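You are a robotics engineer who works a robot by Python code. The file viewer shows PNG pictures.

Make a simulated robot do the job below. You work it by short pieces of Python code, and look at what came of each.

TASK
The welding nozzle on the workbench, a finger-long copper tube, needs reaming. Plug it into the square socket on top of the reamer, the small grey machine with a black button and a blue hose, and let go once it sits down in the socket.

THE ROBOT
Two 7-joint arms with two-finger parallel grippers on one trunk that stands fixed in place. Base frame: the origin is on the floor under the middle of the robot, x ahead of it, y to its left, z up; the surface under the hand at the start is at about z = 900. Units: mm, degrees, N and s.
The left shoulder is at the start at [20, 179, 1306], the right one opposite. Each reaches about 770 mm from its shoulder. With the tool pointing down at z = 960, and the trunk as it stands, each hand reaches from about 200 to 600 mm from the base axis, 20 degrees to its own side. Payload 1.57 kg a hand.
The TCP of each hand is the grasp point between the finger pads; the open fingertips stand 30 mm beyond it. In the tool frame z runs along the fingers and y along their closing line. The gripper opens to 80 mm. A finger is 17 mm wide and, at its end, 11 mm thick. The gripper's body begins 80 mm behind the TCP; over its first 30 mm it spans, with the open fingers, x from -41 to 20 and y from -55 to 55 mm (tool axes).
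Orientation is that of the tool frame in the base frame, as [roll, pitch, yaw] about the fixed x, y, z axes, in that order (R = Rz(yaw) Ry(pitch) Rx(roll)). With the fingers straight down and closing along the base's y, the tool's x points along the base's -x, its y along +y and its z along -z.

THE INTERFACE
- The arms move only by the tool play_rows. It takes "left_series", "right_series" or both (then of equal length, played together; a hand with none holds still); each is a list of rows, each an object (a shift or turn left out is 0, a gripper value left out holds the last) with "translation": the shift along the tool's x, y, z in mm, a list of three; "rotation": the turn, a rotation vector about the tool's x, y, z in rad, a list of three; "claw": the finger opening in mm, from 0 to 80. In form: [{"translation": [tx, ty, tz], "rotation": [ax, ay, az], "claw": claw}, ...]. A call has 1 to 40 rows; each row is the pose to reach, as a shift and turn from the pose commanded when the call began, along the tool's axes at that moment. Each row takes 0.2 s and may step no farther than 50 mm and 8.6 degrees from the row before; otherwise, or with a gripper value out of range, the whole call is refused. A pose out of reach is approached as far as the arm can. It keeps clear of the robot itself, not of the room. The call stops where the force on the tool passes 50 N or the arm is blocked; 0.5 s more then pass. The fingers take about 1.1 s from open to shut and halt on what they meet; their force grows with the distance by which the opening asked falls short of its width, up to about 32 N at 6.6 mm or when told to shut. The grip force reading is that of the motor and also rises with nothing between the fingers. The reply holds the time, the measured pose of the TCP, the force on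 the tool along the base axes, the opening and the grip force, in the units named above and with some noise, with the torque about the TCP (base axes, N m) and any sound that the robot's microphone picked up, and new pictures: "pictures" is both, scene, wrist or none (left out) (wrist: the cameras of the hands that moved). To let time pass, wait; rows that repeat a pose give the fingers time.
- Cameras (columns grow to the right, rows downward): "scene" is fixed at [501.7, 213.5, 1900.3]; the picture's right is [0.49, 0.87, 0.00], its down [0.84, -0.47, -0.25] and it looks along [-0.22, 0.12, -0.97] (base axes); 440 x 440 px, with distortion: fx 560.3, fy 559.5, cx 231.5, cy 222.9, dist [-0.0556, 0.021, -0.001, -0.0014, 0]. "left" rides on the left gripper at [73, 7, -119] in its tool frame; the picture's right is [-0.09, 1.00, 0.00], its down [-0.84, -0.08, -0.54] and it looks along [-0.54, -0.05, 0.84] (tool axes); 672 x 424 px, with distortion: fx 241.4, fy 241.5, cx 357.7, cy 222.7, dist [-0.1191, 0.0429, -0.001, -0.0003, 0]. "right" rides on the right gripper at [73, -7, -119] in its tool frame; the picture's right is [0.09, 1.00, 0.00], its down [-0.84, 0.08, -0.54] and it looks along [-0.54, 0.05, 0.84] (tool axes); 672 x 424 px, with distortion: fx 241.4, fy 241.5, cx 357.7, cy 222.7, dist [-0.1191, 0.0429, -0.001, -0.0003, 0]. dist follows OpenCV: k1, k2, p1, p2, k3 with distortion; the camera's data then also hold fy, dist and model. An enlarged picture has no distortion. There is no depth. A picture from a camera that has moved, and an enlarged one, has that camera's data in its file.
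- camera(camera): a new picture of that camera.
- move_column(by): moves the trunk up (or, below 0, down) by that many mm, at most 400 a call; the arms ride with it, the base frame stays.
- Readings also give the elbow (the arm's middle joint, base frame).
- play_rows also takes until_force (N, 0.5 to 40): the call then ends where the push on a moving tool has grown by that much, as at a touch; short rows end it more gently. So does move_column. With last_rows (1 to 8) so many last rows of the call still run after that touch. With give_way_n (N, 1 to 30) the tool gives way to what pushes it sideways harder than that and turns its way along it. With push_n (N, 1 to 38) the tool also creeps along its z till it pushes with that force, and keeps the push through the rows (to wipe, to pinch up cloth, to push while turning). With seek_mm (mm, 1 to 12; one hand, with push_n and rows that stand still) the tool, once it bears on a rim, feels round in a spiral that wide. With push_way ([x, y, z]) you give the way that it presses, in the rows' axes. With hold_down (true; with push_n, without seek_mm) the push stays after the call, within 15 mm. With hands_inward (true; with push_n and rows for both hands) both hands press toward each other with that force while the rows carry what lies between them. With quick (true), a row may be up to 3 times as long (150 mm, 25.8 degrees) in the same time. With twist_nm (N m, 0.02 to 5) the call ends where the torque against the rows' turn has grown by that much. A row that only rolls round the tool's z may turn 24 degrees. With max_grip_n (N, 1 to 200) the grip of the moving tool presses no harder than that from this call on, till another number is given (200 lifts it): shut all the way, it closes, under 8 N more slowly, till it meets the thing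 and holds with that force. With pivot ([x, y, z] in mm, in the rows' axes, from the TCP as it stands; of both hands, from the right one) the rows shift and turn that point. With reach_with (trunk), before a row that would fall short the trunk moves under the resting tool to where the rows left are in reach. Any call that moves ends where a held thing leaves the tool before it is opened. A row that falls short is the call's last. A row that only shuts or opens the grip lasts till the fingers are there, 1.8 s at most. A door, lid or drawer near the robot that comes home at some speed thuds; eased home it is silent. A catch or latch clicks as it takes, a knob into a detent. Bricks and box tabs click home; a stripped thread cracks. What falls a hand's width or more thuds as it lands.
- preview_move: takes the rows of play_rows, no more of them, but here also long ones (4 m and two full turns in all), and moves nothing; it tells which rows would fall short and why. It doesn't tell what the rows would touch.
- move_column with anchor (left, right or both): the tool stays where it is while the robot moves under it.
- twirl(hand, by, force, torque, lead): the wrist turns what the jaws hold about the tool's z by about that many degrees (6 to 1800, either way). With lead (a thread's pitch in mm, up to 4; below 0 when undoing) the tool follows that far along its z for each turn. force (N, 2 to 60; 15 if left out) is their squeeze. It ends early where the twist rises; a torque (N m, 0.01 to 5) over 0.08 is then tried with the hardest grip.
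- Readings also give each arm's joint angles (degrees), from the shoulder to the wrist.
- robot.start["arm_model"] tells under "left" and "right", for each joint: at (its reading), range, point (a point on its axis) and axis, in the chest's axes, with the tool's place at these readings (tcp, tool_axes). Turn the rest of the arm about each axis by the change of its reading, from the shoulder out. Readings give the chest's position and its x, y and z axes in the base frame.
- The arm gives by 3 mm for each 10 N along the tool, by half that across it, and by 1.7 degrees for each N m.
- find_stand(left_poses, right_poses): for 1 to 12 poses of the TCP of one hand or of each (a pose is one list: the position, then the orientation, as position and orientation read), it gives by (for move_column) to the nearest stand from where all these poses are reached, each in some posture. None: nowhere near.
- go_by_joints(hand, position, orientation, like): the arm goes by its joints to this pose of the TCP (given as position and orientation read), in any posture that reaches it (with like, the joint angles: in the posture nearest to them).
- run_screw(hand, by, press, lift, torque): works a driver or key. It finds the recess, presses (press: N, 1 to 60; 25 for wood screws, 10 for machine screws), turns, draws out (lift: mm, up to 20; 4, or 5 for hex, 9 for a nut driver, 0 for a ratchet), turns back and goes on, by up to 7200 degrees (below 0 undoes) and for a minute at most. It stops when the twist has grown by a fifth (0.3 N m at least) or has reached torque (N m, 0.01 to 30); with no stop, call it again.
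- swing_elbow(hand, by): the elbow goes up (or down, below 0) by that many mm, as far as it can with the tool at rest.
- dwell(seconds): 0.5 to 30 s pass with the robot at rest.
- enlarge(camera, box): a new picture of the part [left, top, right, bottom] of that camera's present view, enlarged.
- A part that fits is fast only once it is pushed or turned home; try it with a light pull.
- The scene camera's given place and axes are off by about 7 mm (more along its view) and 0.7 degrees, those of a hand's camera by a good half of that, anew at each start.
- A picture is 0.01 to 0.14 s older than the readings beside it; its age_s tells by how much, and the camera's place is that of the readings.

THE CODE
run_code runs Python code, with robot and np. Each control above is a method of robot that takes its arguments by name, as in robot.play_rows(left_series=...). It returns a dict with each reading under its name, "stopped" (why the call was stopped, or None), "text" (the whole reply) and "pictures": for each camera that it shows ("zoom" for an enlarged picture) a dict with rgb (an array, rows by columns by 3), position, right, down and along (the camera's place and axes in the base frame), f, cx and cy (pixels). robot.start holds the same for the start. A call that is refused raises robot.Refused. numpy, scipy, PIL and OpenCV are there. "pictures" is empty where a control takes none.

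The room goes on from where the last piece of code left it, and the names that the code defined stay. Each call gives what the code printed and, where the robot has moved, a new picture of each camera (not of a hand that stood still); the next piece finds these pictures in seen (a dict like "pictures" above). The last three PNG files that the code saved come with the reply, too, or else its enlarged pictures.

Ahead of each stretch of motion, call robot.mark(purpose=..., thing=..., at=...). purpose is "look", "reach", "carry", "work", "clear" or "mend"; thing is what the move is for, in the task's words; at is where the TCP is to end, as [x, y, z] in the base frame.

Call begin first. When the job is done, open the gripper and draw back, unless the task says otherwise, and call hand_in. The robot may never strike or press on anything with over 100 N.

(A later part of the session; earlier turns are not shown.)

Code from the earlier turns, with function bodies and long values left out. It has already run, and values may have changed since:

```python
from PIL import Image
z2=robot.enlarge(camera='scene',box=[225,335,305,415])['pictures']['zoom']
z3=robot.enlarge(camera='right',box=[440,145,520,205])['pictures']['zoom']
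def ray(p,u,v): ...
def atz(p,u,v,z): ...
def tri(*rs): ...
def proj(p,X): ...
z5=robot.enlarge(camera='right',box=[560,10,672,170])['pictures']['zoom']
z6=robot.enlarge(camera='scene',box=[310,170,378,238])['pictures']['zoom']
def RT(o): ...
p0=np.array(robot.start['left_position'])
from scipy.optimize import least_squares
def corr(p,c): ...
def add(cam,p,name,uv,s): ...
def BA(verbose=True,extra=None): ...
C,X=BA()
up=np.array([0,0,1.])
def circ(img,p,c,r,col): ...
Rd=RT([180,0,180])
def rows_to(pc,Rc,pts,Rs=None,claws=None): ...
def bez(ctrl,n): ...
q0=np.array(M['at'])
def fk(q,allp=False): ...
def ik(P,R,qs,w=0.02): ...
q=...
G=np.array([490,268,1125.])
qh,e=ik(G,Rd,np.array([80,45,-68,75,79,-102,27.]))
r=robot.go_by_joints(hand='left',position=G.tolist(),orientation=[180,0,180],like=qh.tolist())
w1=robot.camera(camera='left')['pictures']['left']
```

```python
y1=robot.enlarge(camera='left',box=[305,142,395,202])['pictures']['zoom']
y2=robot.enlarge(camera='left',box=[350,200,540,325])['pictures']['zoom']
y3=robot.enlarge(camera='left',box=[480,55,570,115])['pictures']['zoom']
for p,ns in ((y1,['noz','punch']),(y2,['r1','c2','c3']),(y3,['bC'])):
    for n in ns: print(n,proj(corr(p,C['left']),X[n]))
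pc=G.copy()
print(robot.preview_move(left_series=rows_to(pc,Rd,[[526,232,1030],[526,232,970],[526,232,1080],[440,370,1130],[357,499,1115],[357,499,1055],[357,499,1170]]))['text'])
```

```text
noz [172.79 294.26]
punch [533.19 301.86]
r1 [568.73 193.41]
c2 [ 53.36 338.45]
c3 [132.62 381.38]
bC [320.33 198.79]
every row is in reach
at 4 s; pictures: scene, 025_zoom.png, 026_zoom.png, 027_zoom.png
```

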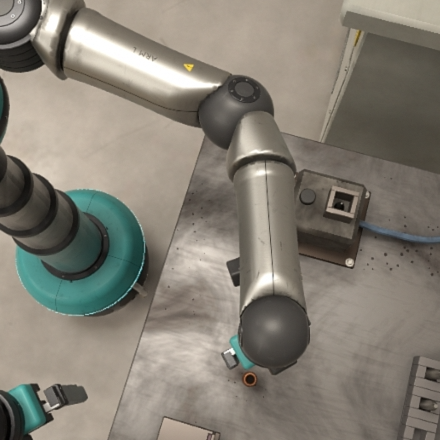

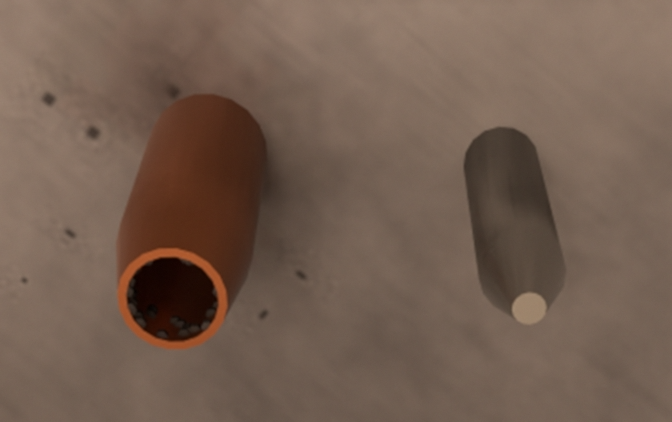

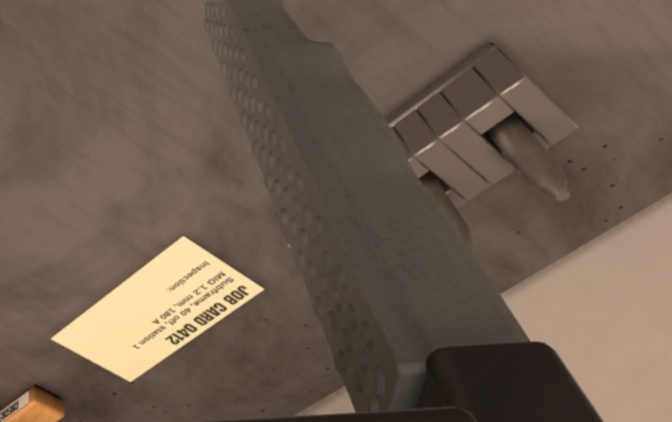

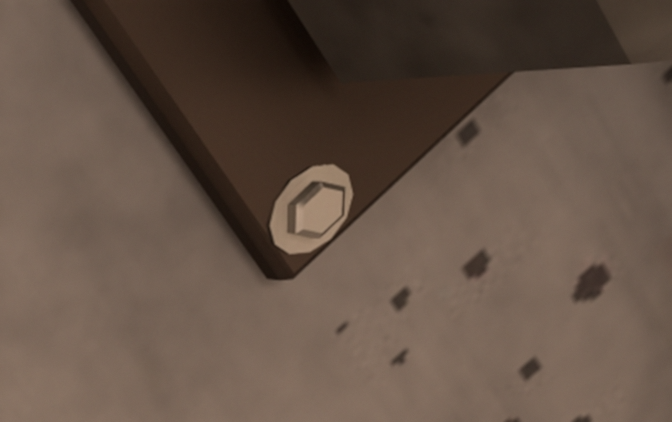

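```python
add('left',y1,'noz',(173,298.5),3);add('left',y1,'punch',(529,308.5),3)
add('left',y2,'r1',(564,196),2);add('left',y2,'c2',(51.5,339),2);add('left',y2,'c3',(130.5,382),2);add('left',y3,'bC',(320,210),4)
C,X=BA()
n=X['noz'];c1=corr(y1,C['left']);r3=corr(z3,C['right'])
for nm,p,c in (('a',y1,c1),('b',z3,r3)):
    im=p['rgb'].copy();circ(im,c,n,9.5,(0,255,0))
    for dz in (21,75): circ(im,c,n-[0,0,dz],12.7,(0,255,255))
    Image.fromarray(im).save(nm+'.png')
```

```text
cost 17.814665121275706 {'scene': array([ 3.07,  1.69, 16.23, -0.03, -0.26, -0.03]), 'left': array([ 4.53, -5.74,  2.85, -0.19,  0.42, -0.04]), 'right': array([-3.6 ,  0.57,  4.65, -0.36, -0.31,  0.14])}
bA [248.56 480.76 906.18] [1.31 1.41 1.98] [('s', [-0.2, 0.4]), ('l', [0.1, 0.8]), ('r', [0.6, -1.2])]
bB [347.54 580.25 906.18] [1.79 1.77 1.99] [('s', [-2.9, -1.3]), ('l', [0.8, 2.1])]
bC [440.82 486.49 906.24] [1.22 1.51 1.98] [('s', [-0.0, 0.3]), ('l', [2.3, 0.0]), ('r', [-0.4, 0.9]), ('l', [-2.5, -2.1])]
bD [341.28 387.51 906.22] [1.2  1.25 1.98] [('s', [-0.2, -1.2]), ('l', [0.4, 0.8]), ('r', [-1.3, -0.8])]
c2 [850.28 250.32 898.69] [2.81 1.44 2.5 ] [('l', [-0.5, -0.5]), ('r', [0.1, 0.5]), ('l', [0.7, 0.3])]
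c3 [903.44 303.57 898.7 ] [3.13 1.63 2.51] [('l', [-0.2, -0.5]), ('r', [-0.2, 0.4]), ('l', [0.8, 0.2])]
noz [527.44 231.94 972.79] [0.89 0.64 1.51] [('s', [0.2, -0.3]), ('r', [-0.1, 0.1]), ('l', [-0.4, 0.1])]
pin [ 358.37  498.31 1010.96] [1.07 1.08 1.65] [('s', [0.0, 0.0]), ('l', [-0.1, -0.2]), ('r', [0.1, 0.4])]
punch [535.29 293.29 971.57] [0.94 0.8  1.46] [('s', [-0.1, 0.4]), ('r', [0.0, -0.1]), ('l', [-0.4, 0.2]), ('l', [1.5, -0.8])]
r1 [669.5  498.71 978.2 ] [1.79 1.62 1.95] [('l', [-0.4, 0.2]), ('r', [-0.5, 0.1]), ('l', [1.5, -0.5])]
r2 [704.99 462.95 977.86] [1.92 1.58 2.04] [('l', [-0.0, -0.3]), ('r', [0.0, 0.3])]
sA [ 326.54  498.66 1019.14] [1.22 1.15 1.67] [('s', [1.4, 1.8]), ('l', [-0.3, -1.1])]
sB [ 358.38  530.28 1019.15] [1.35 1.22 1.67] [('s', [-0.1, 4.4]), ('l', [0.6, -1.2])]
sC [ 390.12  499.45 1019.07] [1.13 1.31 1.65] [('s', [1.7, -0.7]), ('l', [-2.2, 0.1]), ('r', [0.9, 0.3])]
sD [ 357.94  467.22 1019.1 ] [1.16 1.09 1.64] [('s', [-0.6, -2.5]), ('l', [0.2, 2.2]), ('r', [-0.4, -0.9])]
l1 [[-0.1, -4.4]]
l2 [[1.2, 7.0]]
l3 [[-1.0, -1.5]]
l4 [[-1.9, 1.2]]
q1 [[4.2, -4.1]]
q2 [[4.9, 5.9]]
q3 [[-1.5, -3.5]]
q4 [[-4.8, 1.2]]
at 4 s; pictures: a.png, b.png
```

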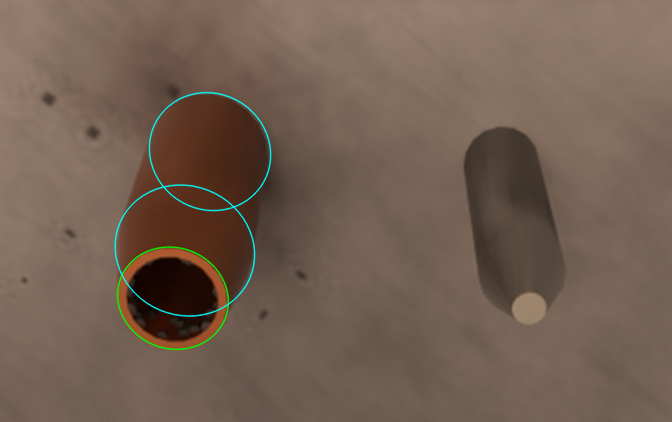

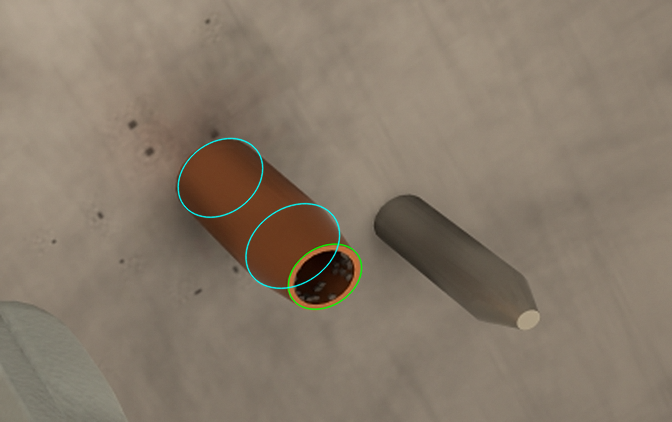

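```python
T=np.array([527.4,231.7,968.5])
robot.mark(purpose='reach',thing='welding nozzle',at=T.tolist())
pts,u=bez([pc,[T[0],T[1],1090],[T[0],T[1],1060],T],10)
claws=80-30*np.clip(np.arange(1,11)/4,0,1)
r=robot.play_rows(left_series=rows_to(pc,Rd,pts,claws=claws));pc=T.copy()
def show(r): print(r['stopped'],{k:v for k,v in r.items() if k.startswith('left') or k in('t','sound')})
show(r)
y4=robot.enlarge(camera='left',box=[285,160,435,270])['pictures']['zoom']
y5=robot.enlarge(camera='right',box=[440,145,540,225])['pictures']['zoom']
for nm,p,c in (('a',y4,corr(y4,C['left'])),('b',y5,corr(y5,C['right']))):
    im=p['rgb'].copy();circ(im,c,n,9.5,(0,255,0))
    for dz in (21,75): circ(im,c,n-[0,0,dz],12.5,(0,255,255))
    Image.fromarray(im).save(nm+'.png');print(proj(c,n))
```

```text
None {'t': 5.9, 'left_position': [526.7, 232.3, 969.0], 'left_orientation': [-179.9, -0.1, 179.9], 'left_ft_force': [-0.2, 0.8, 0.8], 'left_moment': [-0.01, 0.01, 0.03], 'left_finger_gap': 49.5, 'left_gripper_force': 0.0, 'left_joint angles': [66.5, 29.7, -68.2, 53.0, 68.2, -85.4, 20.3], 'left_elbow': [267.0, 303.4, 1212.9], "left joints allow a turn about the tool's z of": [190.0, -150.0]}
[290.09 278.04]
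[270.39 211.73]
at 6 s; pictures: scene, left, a.png, b.png
```

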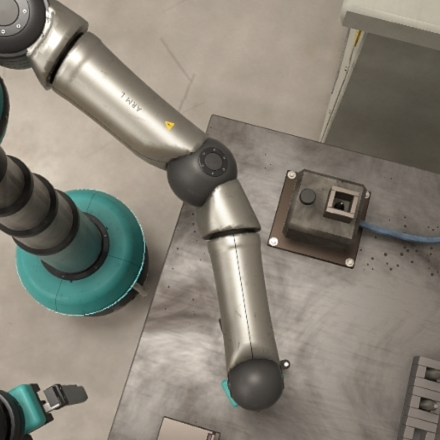

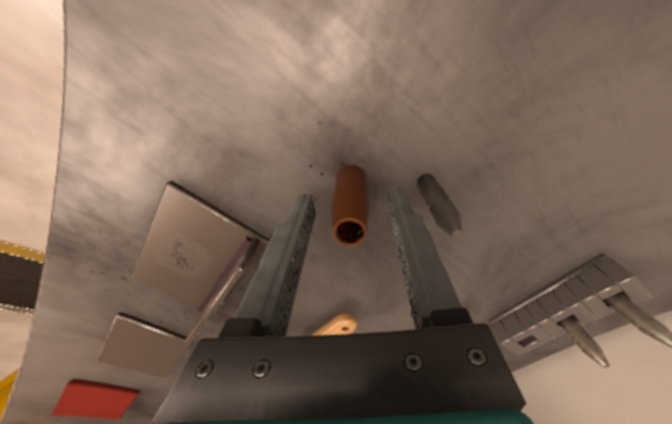

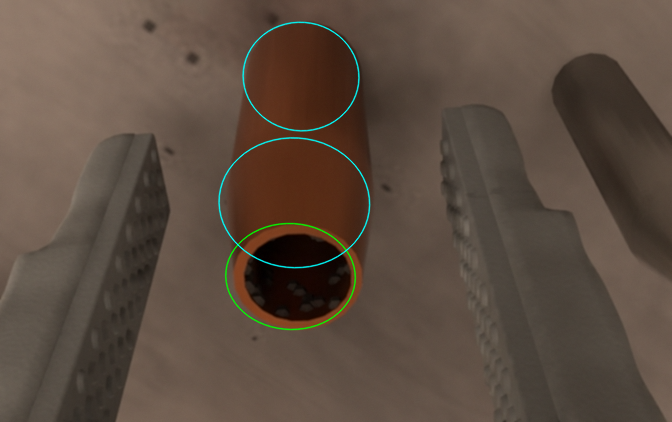

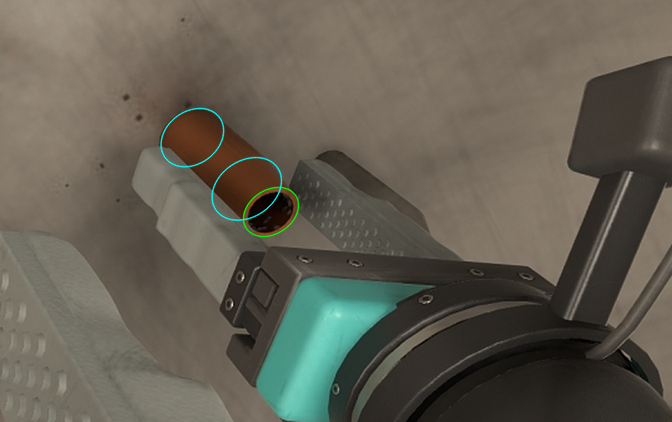

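```python
add('left',y4,'noz',(297.5,277.5),4)
r=robot.play_rows(left_series=[{'claw':0}]);show(r)
y6=robot.enlarge(camera='left',box=[285,155,435,255])['pictures']['zoom']
gp=np.array(r['left_position']);gR=RT(r['left_orientation'])
```

```text
None {'t': 6.7, 'left_position': [526.7, 231.9, 969.7], 'left_orientation': [-179.9, -0.1, 179.9], 'left_ft_force': [-0.2, 0.3, -0.5], 'left_mean force': [0.3, -0.02, -0.09], 'left_moment': [0.01, 0.0, 0.0], 'left_finger_gap': 23.5, 'left_gripper_force': 31.9, 'left_joint angles': [66.6, 29.8, -68.2, 53.2, 68.2, -85.5, 20.4], 'left_elbow': [267.0, 303.4, 1212.9], "left joints allow a turn about the tool's z of": [190.0, -150.0]}
at 7 s; pictures: scene, left, 035_zoom.png
```

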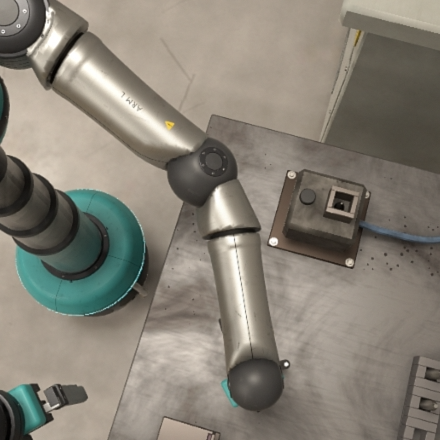

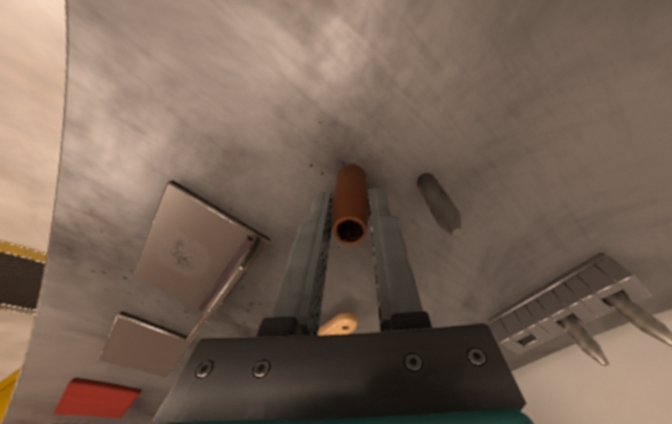

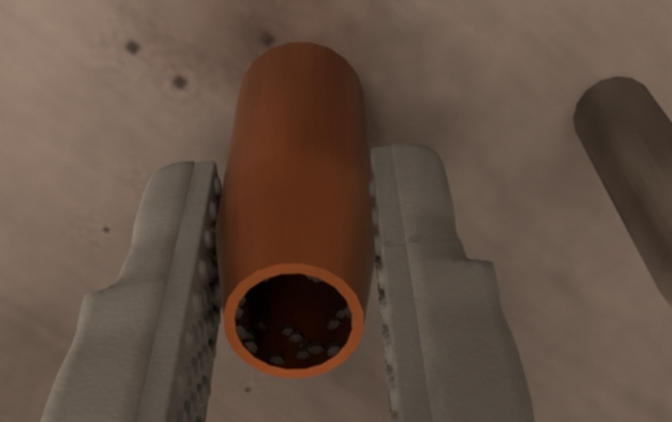

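```python
T=np.array([358.5,498.4,1110.])
pts,u=bez([pc,[pc[0],pc[1],1170],[490,290,1135],[T[0],T[1],1165],T],18)
print(pts.round(0))
rows=rows_to(pc,Rd,pts)
pv=robot.preview_move(left_series=rows)['text'];print(pv)
if 'every row' in pv:
    robot.mark(purpose='carry',thing='welding nozzle',at=T.tolist())
    r=robot.play_rows(left_series=rows);pc=T.copy();show(r)
    y7=robot.enlarge(camera='left',box=[285,155,435,255])['pictures']['zoom']
    y8=robot.enlarge(camera='left',box=[295,125,407,205])['pictures']['zoom']
    y9=robot.enlarge(camera='right',box=[600,70,672,200])['pictures']['zoom']
```

```text
[[ 527.  232.  972.]
 [ 527.  232.  982.]
 [ 527.  232.  998.]
 [ 526.  234. 1020.]
 [ 524.  237. 1047.]
 [ 518.  246. 1077.]
 [ 507.  263. 1105.]
 [ 490.  290. 1125.]
 [ 471.  321. 1136.]
 [ 450.  353. 1141.]
 [ 430.  385. 1143.]
 [ 411.  415. 1143.]
 [ 395.  441. 1141.]
 [ 380.  464. 1137.]
 [ 369.  482. 1130.]
 [ 361.  494. 1122.]
 [ 359.  498. 1113.]
 [ 358.  498. 1110.]]
every row is in reach
None {'t': 10.7, 'left_position': [357.6, 499.2, 1109.3], 'left_orientation': [-179.8, -0.1, 179.9], 'left_ft_force': [0.9, -0.3, -0.5], 'left_moment': [0.01, 0.01, 0.04], 'left_finger_gap': 23.4, 'left_gripper_force': 31.7, 'left_joint angles': [67.7, 80.5, -60.6, 80.1, 85.2, -96.7, -1.7], 'left_elbow': [91.1, 461.9, 1289.6], "left joints allow a turn about the tool's z of": [170.0, -170.0]}
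at 11 s; pictures: scene, left, 039_zoom.png, 040_zoom.png, 041_zoom.png
```

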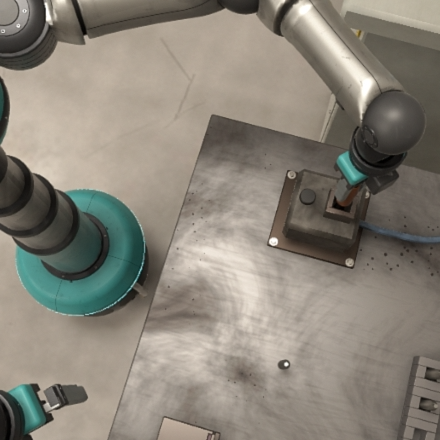

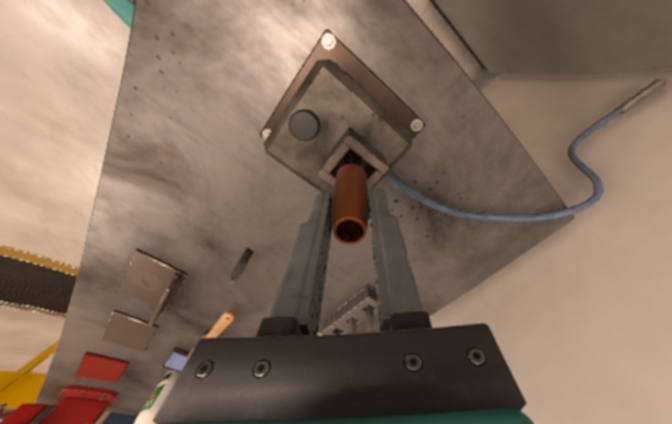

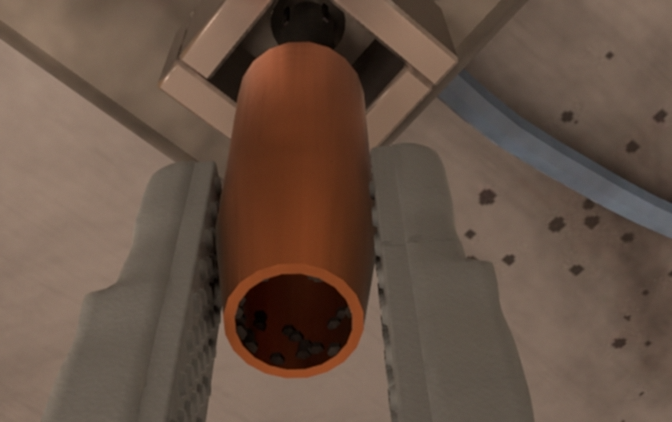

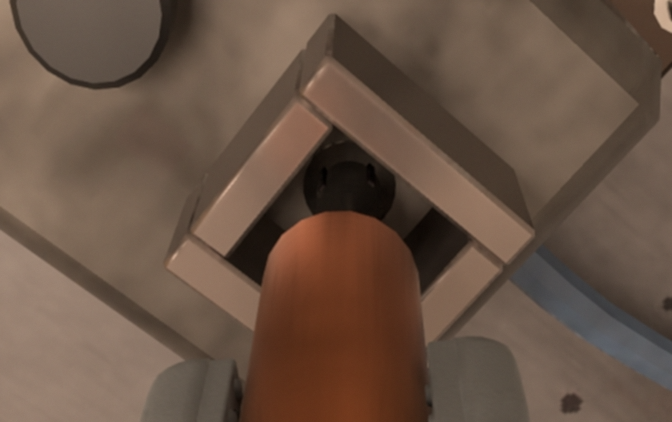

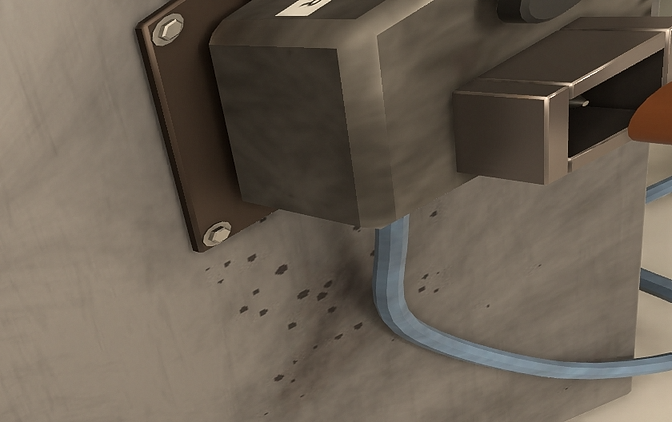

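```python
add('left',y8,'sA',(328,55),3);add('left',y8,'sB',(536,234),3);add('left',y8,'sD',(165,266),3)
C,X=BA(False);print(C)
for k in ('sA','sB','sC','sD','pin','noz'): print(k,X[k])
sc=np.mean([X[k] for k in ('sA','sB','sC','sD')],0);print('centre',sc)
c8=corr(y8,C['left']);c7=corr(y7,C['left'])
print('B/D mid',(atz(c8,536,234,sc[2])+atz(c8,165,266,sc[2]))/2,'inner',(atz(c8,470,239,sc[2])+atz(c8,227,259,sc[2]))/2, atz(c8,334,126,sc[2]))
print('pin foot',atz(c8,350,185,sc[2]-33))
hp=np.array(r['left_position']);hR=RT(r['left_orientation'])
zt=X['noz'][2]-gp[2]+hp[2]
top=atz(c7,293.5,320.5,zt);print('top',top,'tcp',hp)
# lower rim: fit circle to the outline
im=y8['rgb'].astype(float);m=(im[...,0]-im[...,2])/(im[...,0]+im[...,2]+1)
E=[]
for u_ in range(285,402,6):
    col=(m[195:260,u_]>0.3)&(im[195:260,u_,0]>80);E.append((u_,195+np.argmax(col)-.5))
for Ln in (73,75):
    Q=np.array([atz(c8,*e,zt-Ln) for e in E])[:,:2]
    s=least_squares(lambda v:np.linalg.norm(Q-v[:2],axis=1)-v[2],[358,498,12]);s2_=least_squares(lambda v:np.linalg.norm(Q-v,axis=1)-12.3,[358,498])
    print(Ln,s.x,s2_.x)
y10=robot.enlarge(camera='scene',box=[310,160,380,230])['pictures']['zoom'];c10=corr(y10,C['scene'])
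for nm,p,c in (('a',y8,c8),('b',y10,c10)):
    im=p['rgb'].copy()
    circ(im,c,[*s2_.x,zt-75],12.3,(0,255,255));circ(im,c,[*s2_.x,sc[2]],12.3,(0,255,0))
    Image.fromarray(im).save(nm+'.png')
```

```text
{'scene': array([ 2.7 ,  1.7 , 14.72,  0.  , -0.18,  0.01]), 'left': array([ 3.91, -5.78,  2.72, -0.22,  0.62,  0.09]), 'right': array([-3.78,  0.52,  4.7 , -0.36, -0.26,  0.22])}
sA [ 326.46  500.07 1019.23]
sB [ 358.72  532.15 1019.26]
sC [ 390.48  500.73 1019.17]
sD [ 358.48  468.34 1019.25]
pin [ 358.68  499.65 1010.99]
noz [527.77 232.61 972.4 ]
centre [ 358.54  500.32 1019.23]
B/D mid [ 358.79  500.38 1019.23] inner [ 358.57  500.16 1019.23] [ 337.47  499.95 1019.23]
pin foot [358.12 500.36 986.23]
top [ 358.23  499.04 1112.  ] tcp [ 357.6  499.2 1109.3]
73 [357.25 499.02  12.44] [357.1  499.04]
75 [358.07 498.91  12.58] [357.77 498.96]
at 11 s; pictures: a.png, b.png
```

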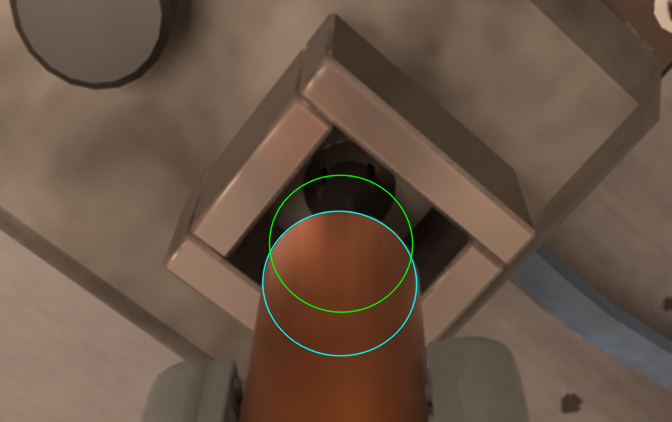

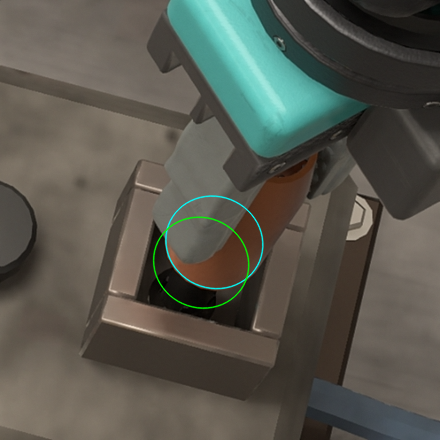

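```python
xy=pc[:2]+[0.6,1.3]
zs=[1106,1101,1096,1092,1088,1083,1078,1073,1068,1064,1061.5,1059.5,1058,1056.5,1055,1054,1053]
pts=[[*(pc[:2]+(xy-pc[:2])*min(1,(i+1)/2)),z] for i,z in enumerate(zs)]
robot.mark(purpose='carry',thing='welding nozzle',at=[*xy.tolist(),1057.0])
r=robot.play_rows(left_series=rows_to(pc,Rd,pts),until_force=5);print(r['text'])
y11=robot.enlarge(camera='left',box=[285,135,435,255])['pictures']['zoom']
y12=robot.enlarge(camera='right',box=[620,70,672,150])['pictures']['zoom']
y13=robot.enlarge(camera='left',box=[285,155,435,255])['pictures']['zoom']
```

```text
t: 14.3
left_position: [359.3, 499.3, 1059.6]
left_orientation: [-179.9, -0.1, 179.9]
left_ft_force: [0.0, 0.2, -0.2]
left_moment: [-0.01, -0.02, 0.02]
left_finger_gap: 22.8
left_gripper_force: 32.5
left_joint angles: [61.4, 79.9, -62.9, 78.9, 85.6, -88.0, -2.2]
left_elbow: [93.3, 460.1, 1278.7]
right_position: [443.0, 6.3, 1256.6]
right_orientation: [-180.0, 0.0, -180.0]
right_ft_force: [0.4, 0.3, 0.7]
right_moment: [0.01, 0.01, 0.0]
right_finger_gap: 80.0
right_gripper_force: 0.1
right_joint angles: [102.0, 10.8, -75.5, 71.3, -83.7, 109.4, -116.9]
right_elbow: [301.7, -209.5, 1374.0]
left joints allow a turn about the tool's z of: [170.0, -170.0]
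trunk travel left (down, up): [-359.0, 211.0]
chest position: [0.6, -0.6, 1306.3]
chest axes: [[1.0, 0.0, 0.0], [0.0, 1.0, 0.0], [0.0, 0.0, 1.0]]
stopped in row 15 (left hand): the force on the tool changed by as much as was asked; the commanded pose now lies on the row's line, as far along as the tool got
at 14 s; pictures: scene, left, 045_zoom.png, 046_zoom.png, 047_zoom.png
```

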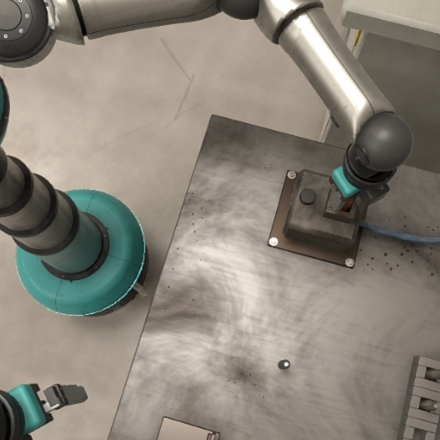

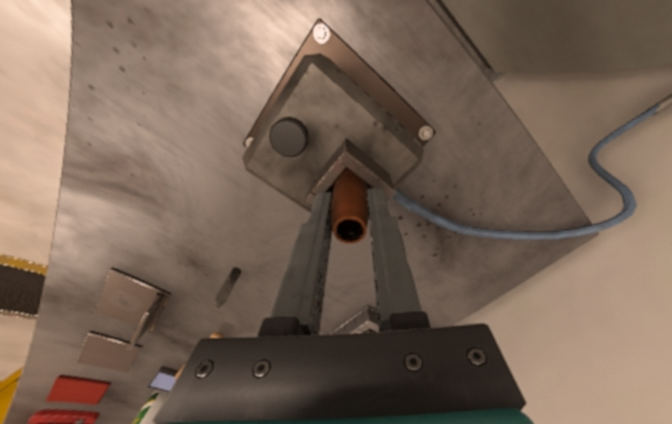

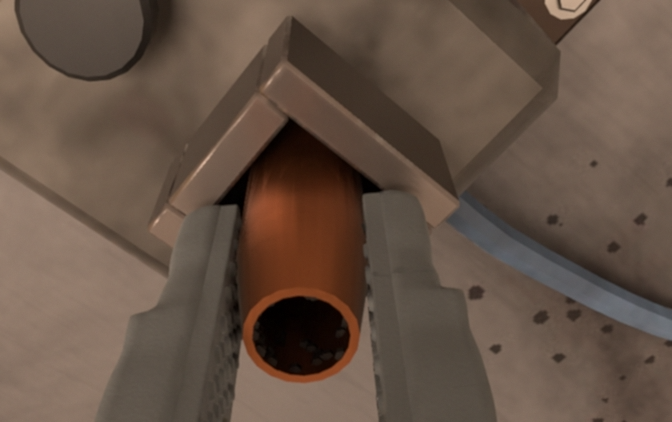

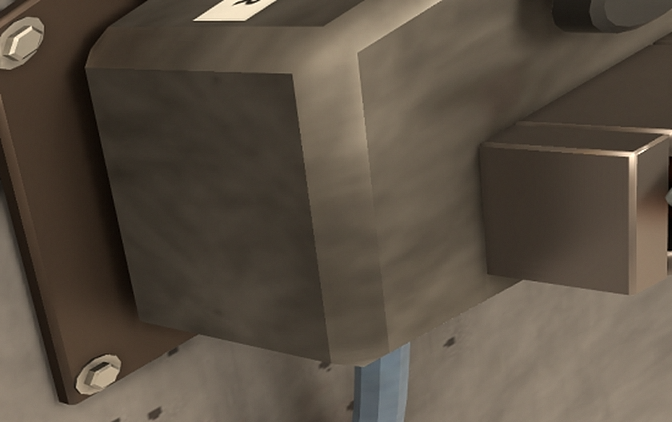

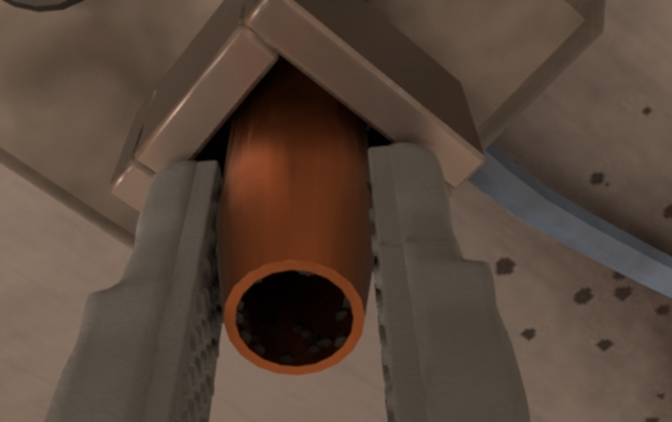

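```python
pc=np.array([*xy,1059.5]);T=np.array([*xy,1160.])
robot.mark(purpose='clear',thing='welding nozzle',at=T.tolist())
pts,u=bez([pc,T],6)
rows=[{'claw':50}]+rows_to(pc,Rd,pts,claws=[60,70,80,80,80,80])
r=robot.play_rows(left_series=rows);pc=T.copy();print(r['text'])
y14=robot.enlarge(camera='left',box=[300,105,410,185])['pictures']['zoom']
y15=robot.enlarge(camera='scene',box=[260,160,380,280])['pictures']['zoom']
y16=robot.enlarge(camera='right',box=[560,10,672,170])['pictures']['zoom']
```

```text
t: 16.5
left_position: [359.0, 499.8, 1158.8]
left_orientation: [-179.9, -0.1, 179.9]
left_ft_force: [-0.7, -0.5, -0.1]
left_moment: [0.02, 0.0, 0.02]
left_finger_gap: 79.8
left_gripper_force: 0.0
left_joint angles: [72.6, 78.5, -55.4, 78.1, 82.8, -106.4, -2.6]
left_elbow: [100.0, 460.1, 1296.8]
right_position: [442.9, 6.4, 1256.6]
right_orientation: [-180.0, 0.0, -180.0]
right_ft_force: [-0.2, -0.1, -0.1]
right_moment: [0.03, -0.02, 0.0]
right_finger_gap: 80.0
right_gripper_force: 0.1
right_joint angles: [102.0, 10.8, -75.6, 71.3, -83.7, 109.4, -116.9]
right_elbow: [301.7, -209.5, 1374.0]
left joints allow a turn about the tool's z of: [170.0, -170.0]
trunk travel left (down, up): [-359.0, 211.0]
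chest position: [0.5, -0.6, 1306.4]
chest axes: [[1.0, 0.0, 0.0001], [0.0, 1.0, 0.0], [-0.0001, 0.0, 1.0]]
at 16 s; pictures: scene, left, 050_zoom.png, 051_zoom.png, 052_zoom.png
```

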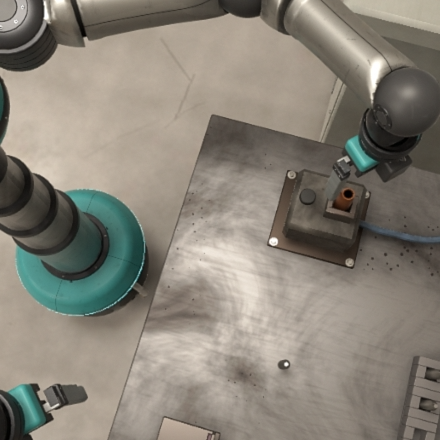

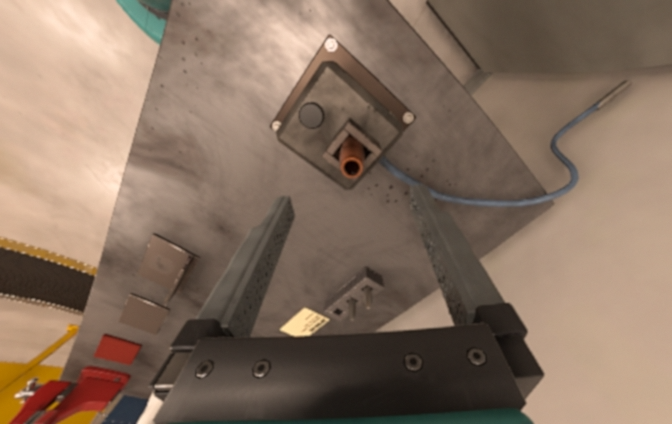

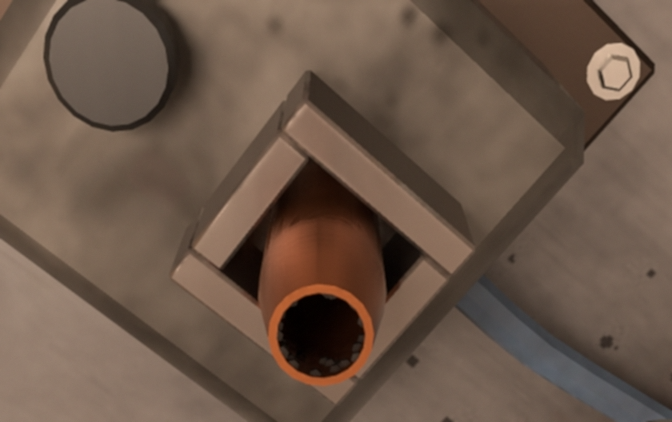

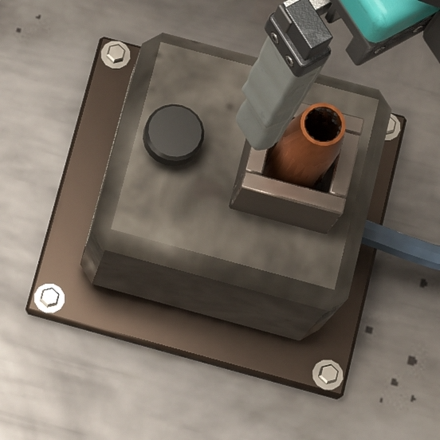

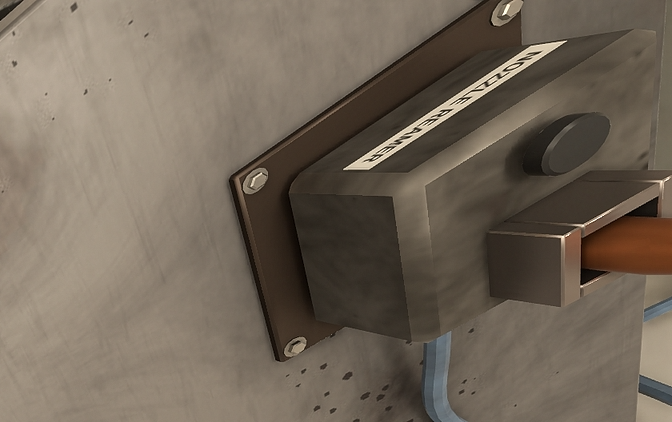

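```python
t_,e=tri(ray(corr(y14,C['left']),321,335.5),ray(corr(y15,C['scene']),324,124));print(t_,e,'bottom',t_[2]-75,'floor',sc[2]-33.5,'centre',sc)
```

```text
[ 359.18  500.24 1063.37] [0.1, 0.1] bottom 988.3665453716565 floor 985.7264949215411 centre [ 358.54  500.32 1019.23]
at 16 s; pictures: none, as the robot has not moved
```

```python
def T_(*a): return tri(*[ray(corr(p,C[c]),*uv) for c,p,uv in a])
print('bench',T_(('left',y1,(48,98)),('left',y4,(149,26)),('scene',z2,(22,249)),('right',z3,(132,124))))
print('bench',T_(('left',y1,(92,132)),('left',y4,(192,58)),('scene',z2,(55,259)),('right',z3,(150,152))))
print('foot A',tri((X['sA'],up),ray(corr(y8,C['left']),335,13)),tri((X['sA'],up),ray(corr(y11,C['left']),291,16)))
print('foot D',T_(('scene',z6,(84,300)),('right',z5,(489,232))))
print('rise of hand',1059.6-gp[2],'rise of nozzle top',t_[2]-X['noz'][2])
im=z6['rgb'][110:300,120:310].astype(float);im=np.clip(255*(im/120)**.6,0,255).astype(np.uint8)
Image.fromarray(im).resize((760,760),Image.BICUBIC).save('a.png')
c6=corr(z6,C['scene']);ib=atz(c6,283,166,sc[2])
for d in (30,32,34): print(d,(proj(c6,ib-[0,0,d])-[120,110])*4)
```

```text
bench (array([513.93, 200.99, 895.55]), [0.2, 0.23, 0.19, 0.12])
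bench (array([521.67, 208.82, 896.23]), [0.18, 0.41, 0.39, 0.29])
foot A (array([326.52, 500.39, 985.48]), [0.33, 0.33]) (array([326.43, 499.96, 996.5 ]), [0.11, 0.11])
foot D (array([358.93, 468.02, 987.24]), [0.21, 0.21])
rise of hand 89.89999999999986 rise of nozzle top 90.96980696317405
30 [556.02 362.17]
32 [549.81 371.12]
34 [543.63 380.04]
at 16 s; pictures: a.png
```

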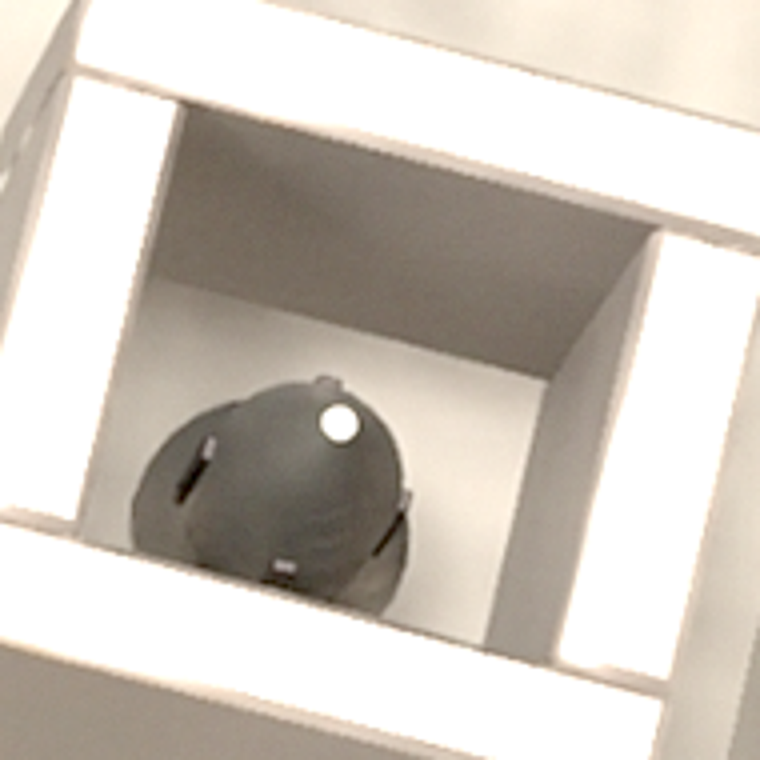

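Request:
hand_in()

```text
Handed in.
```

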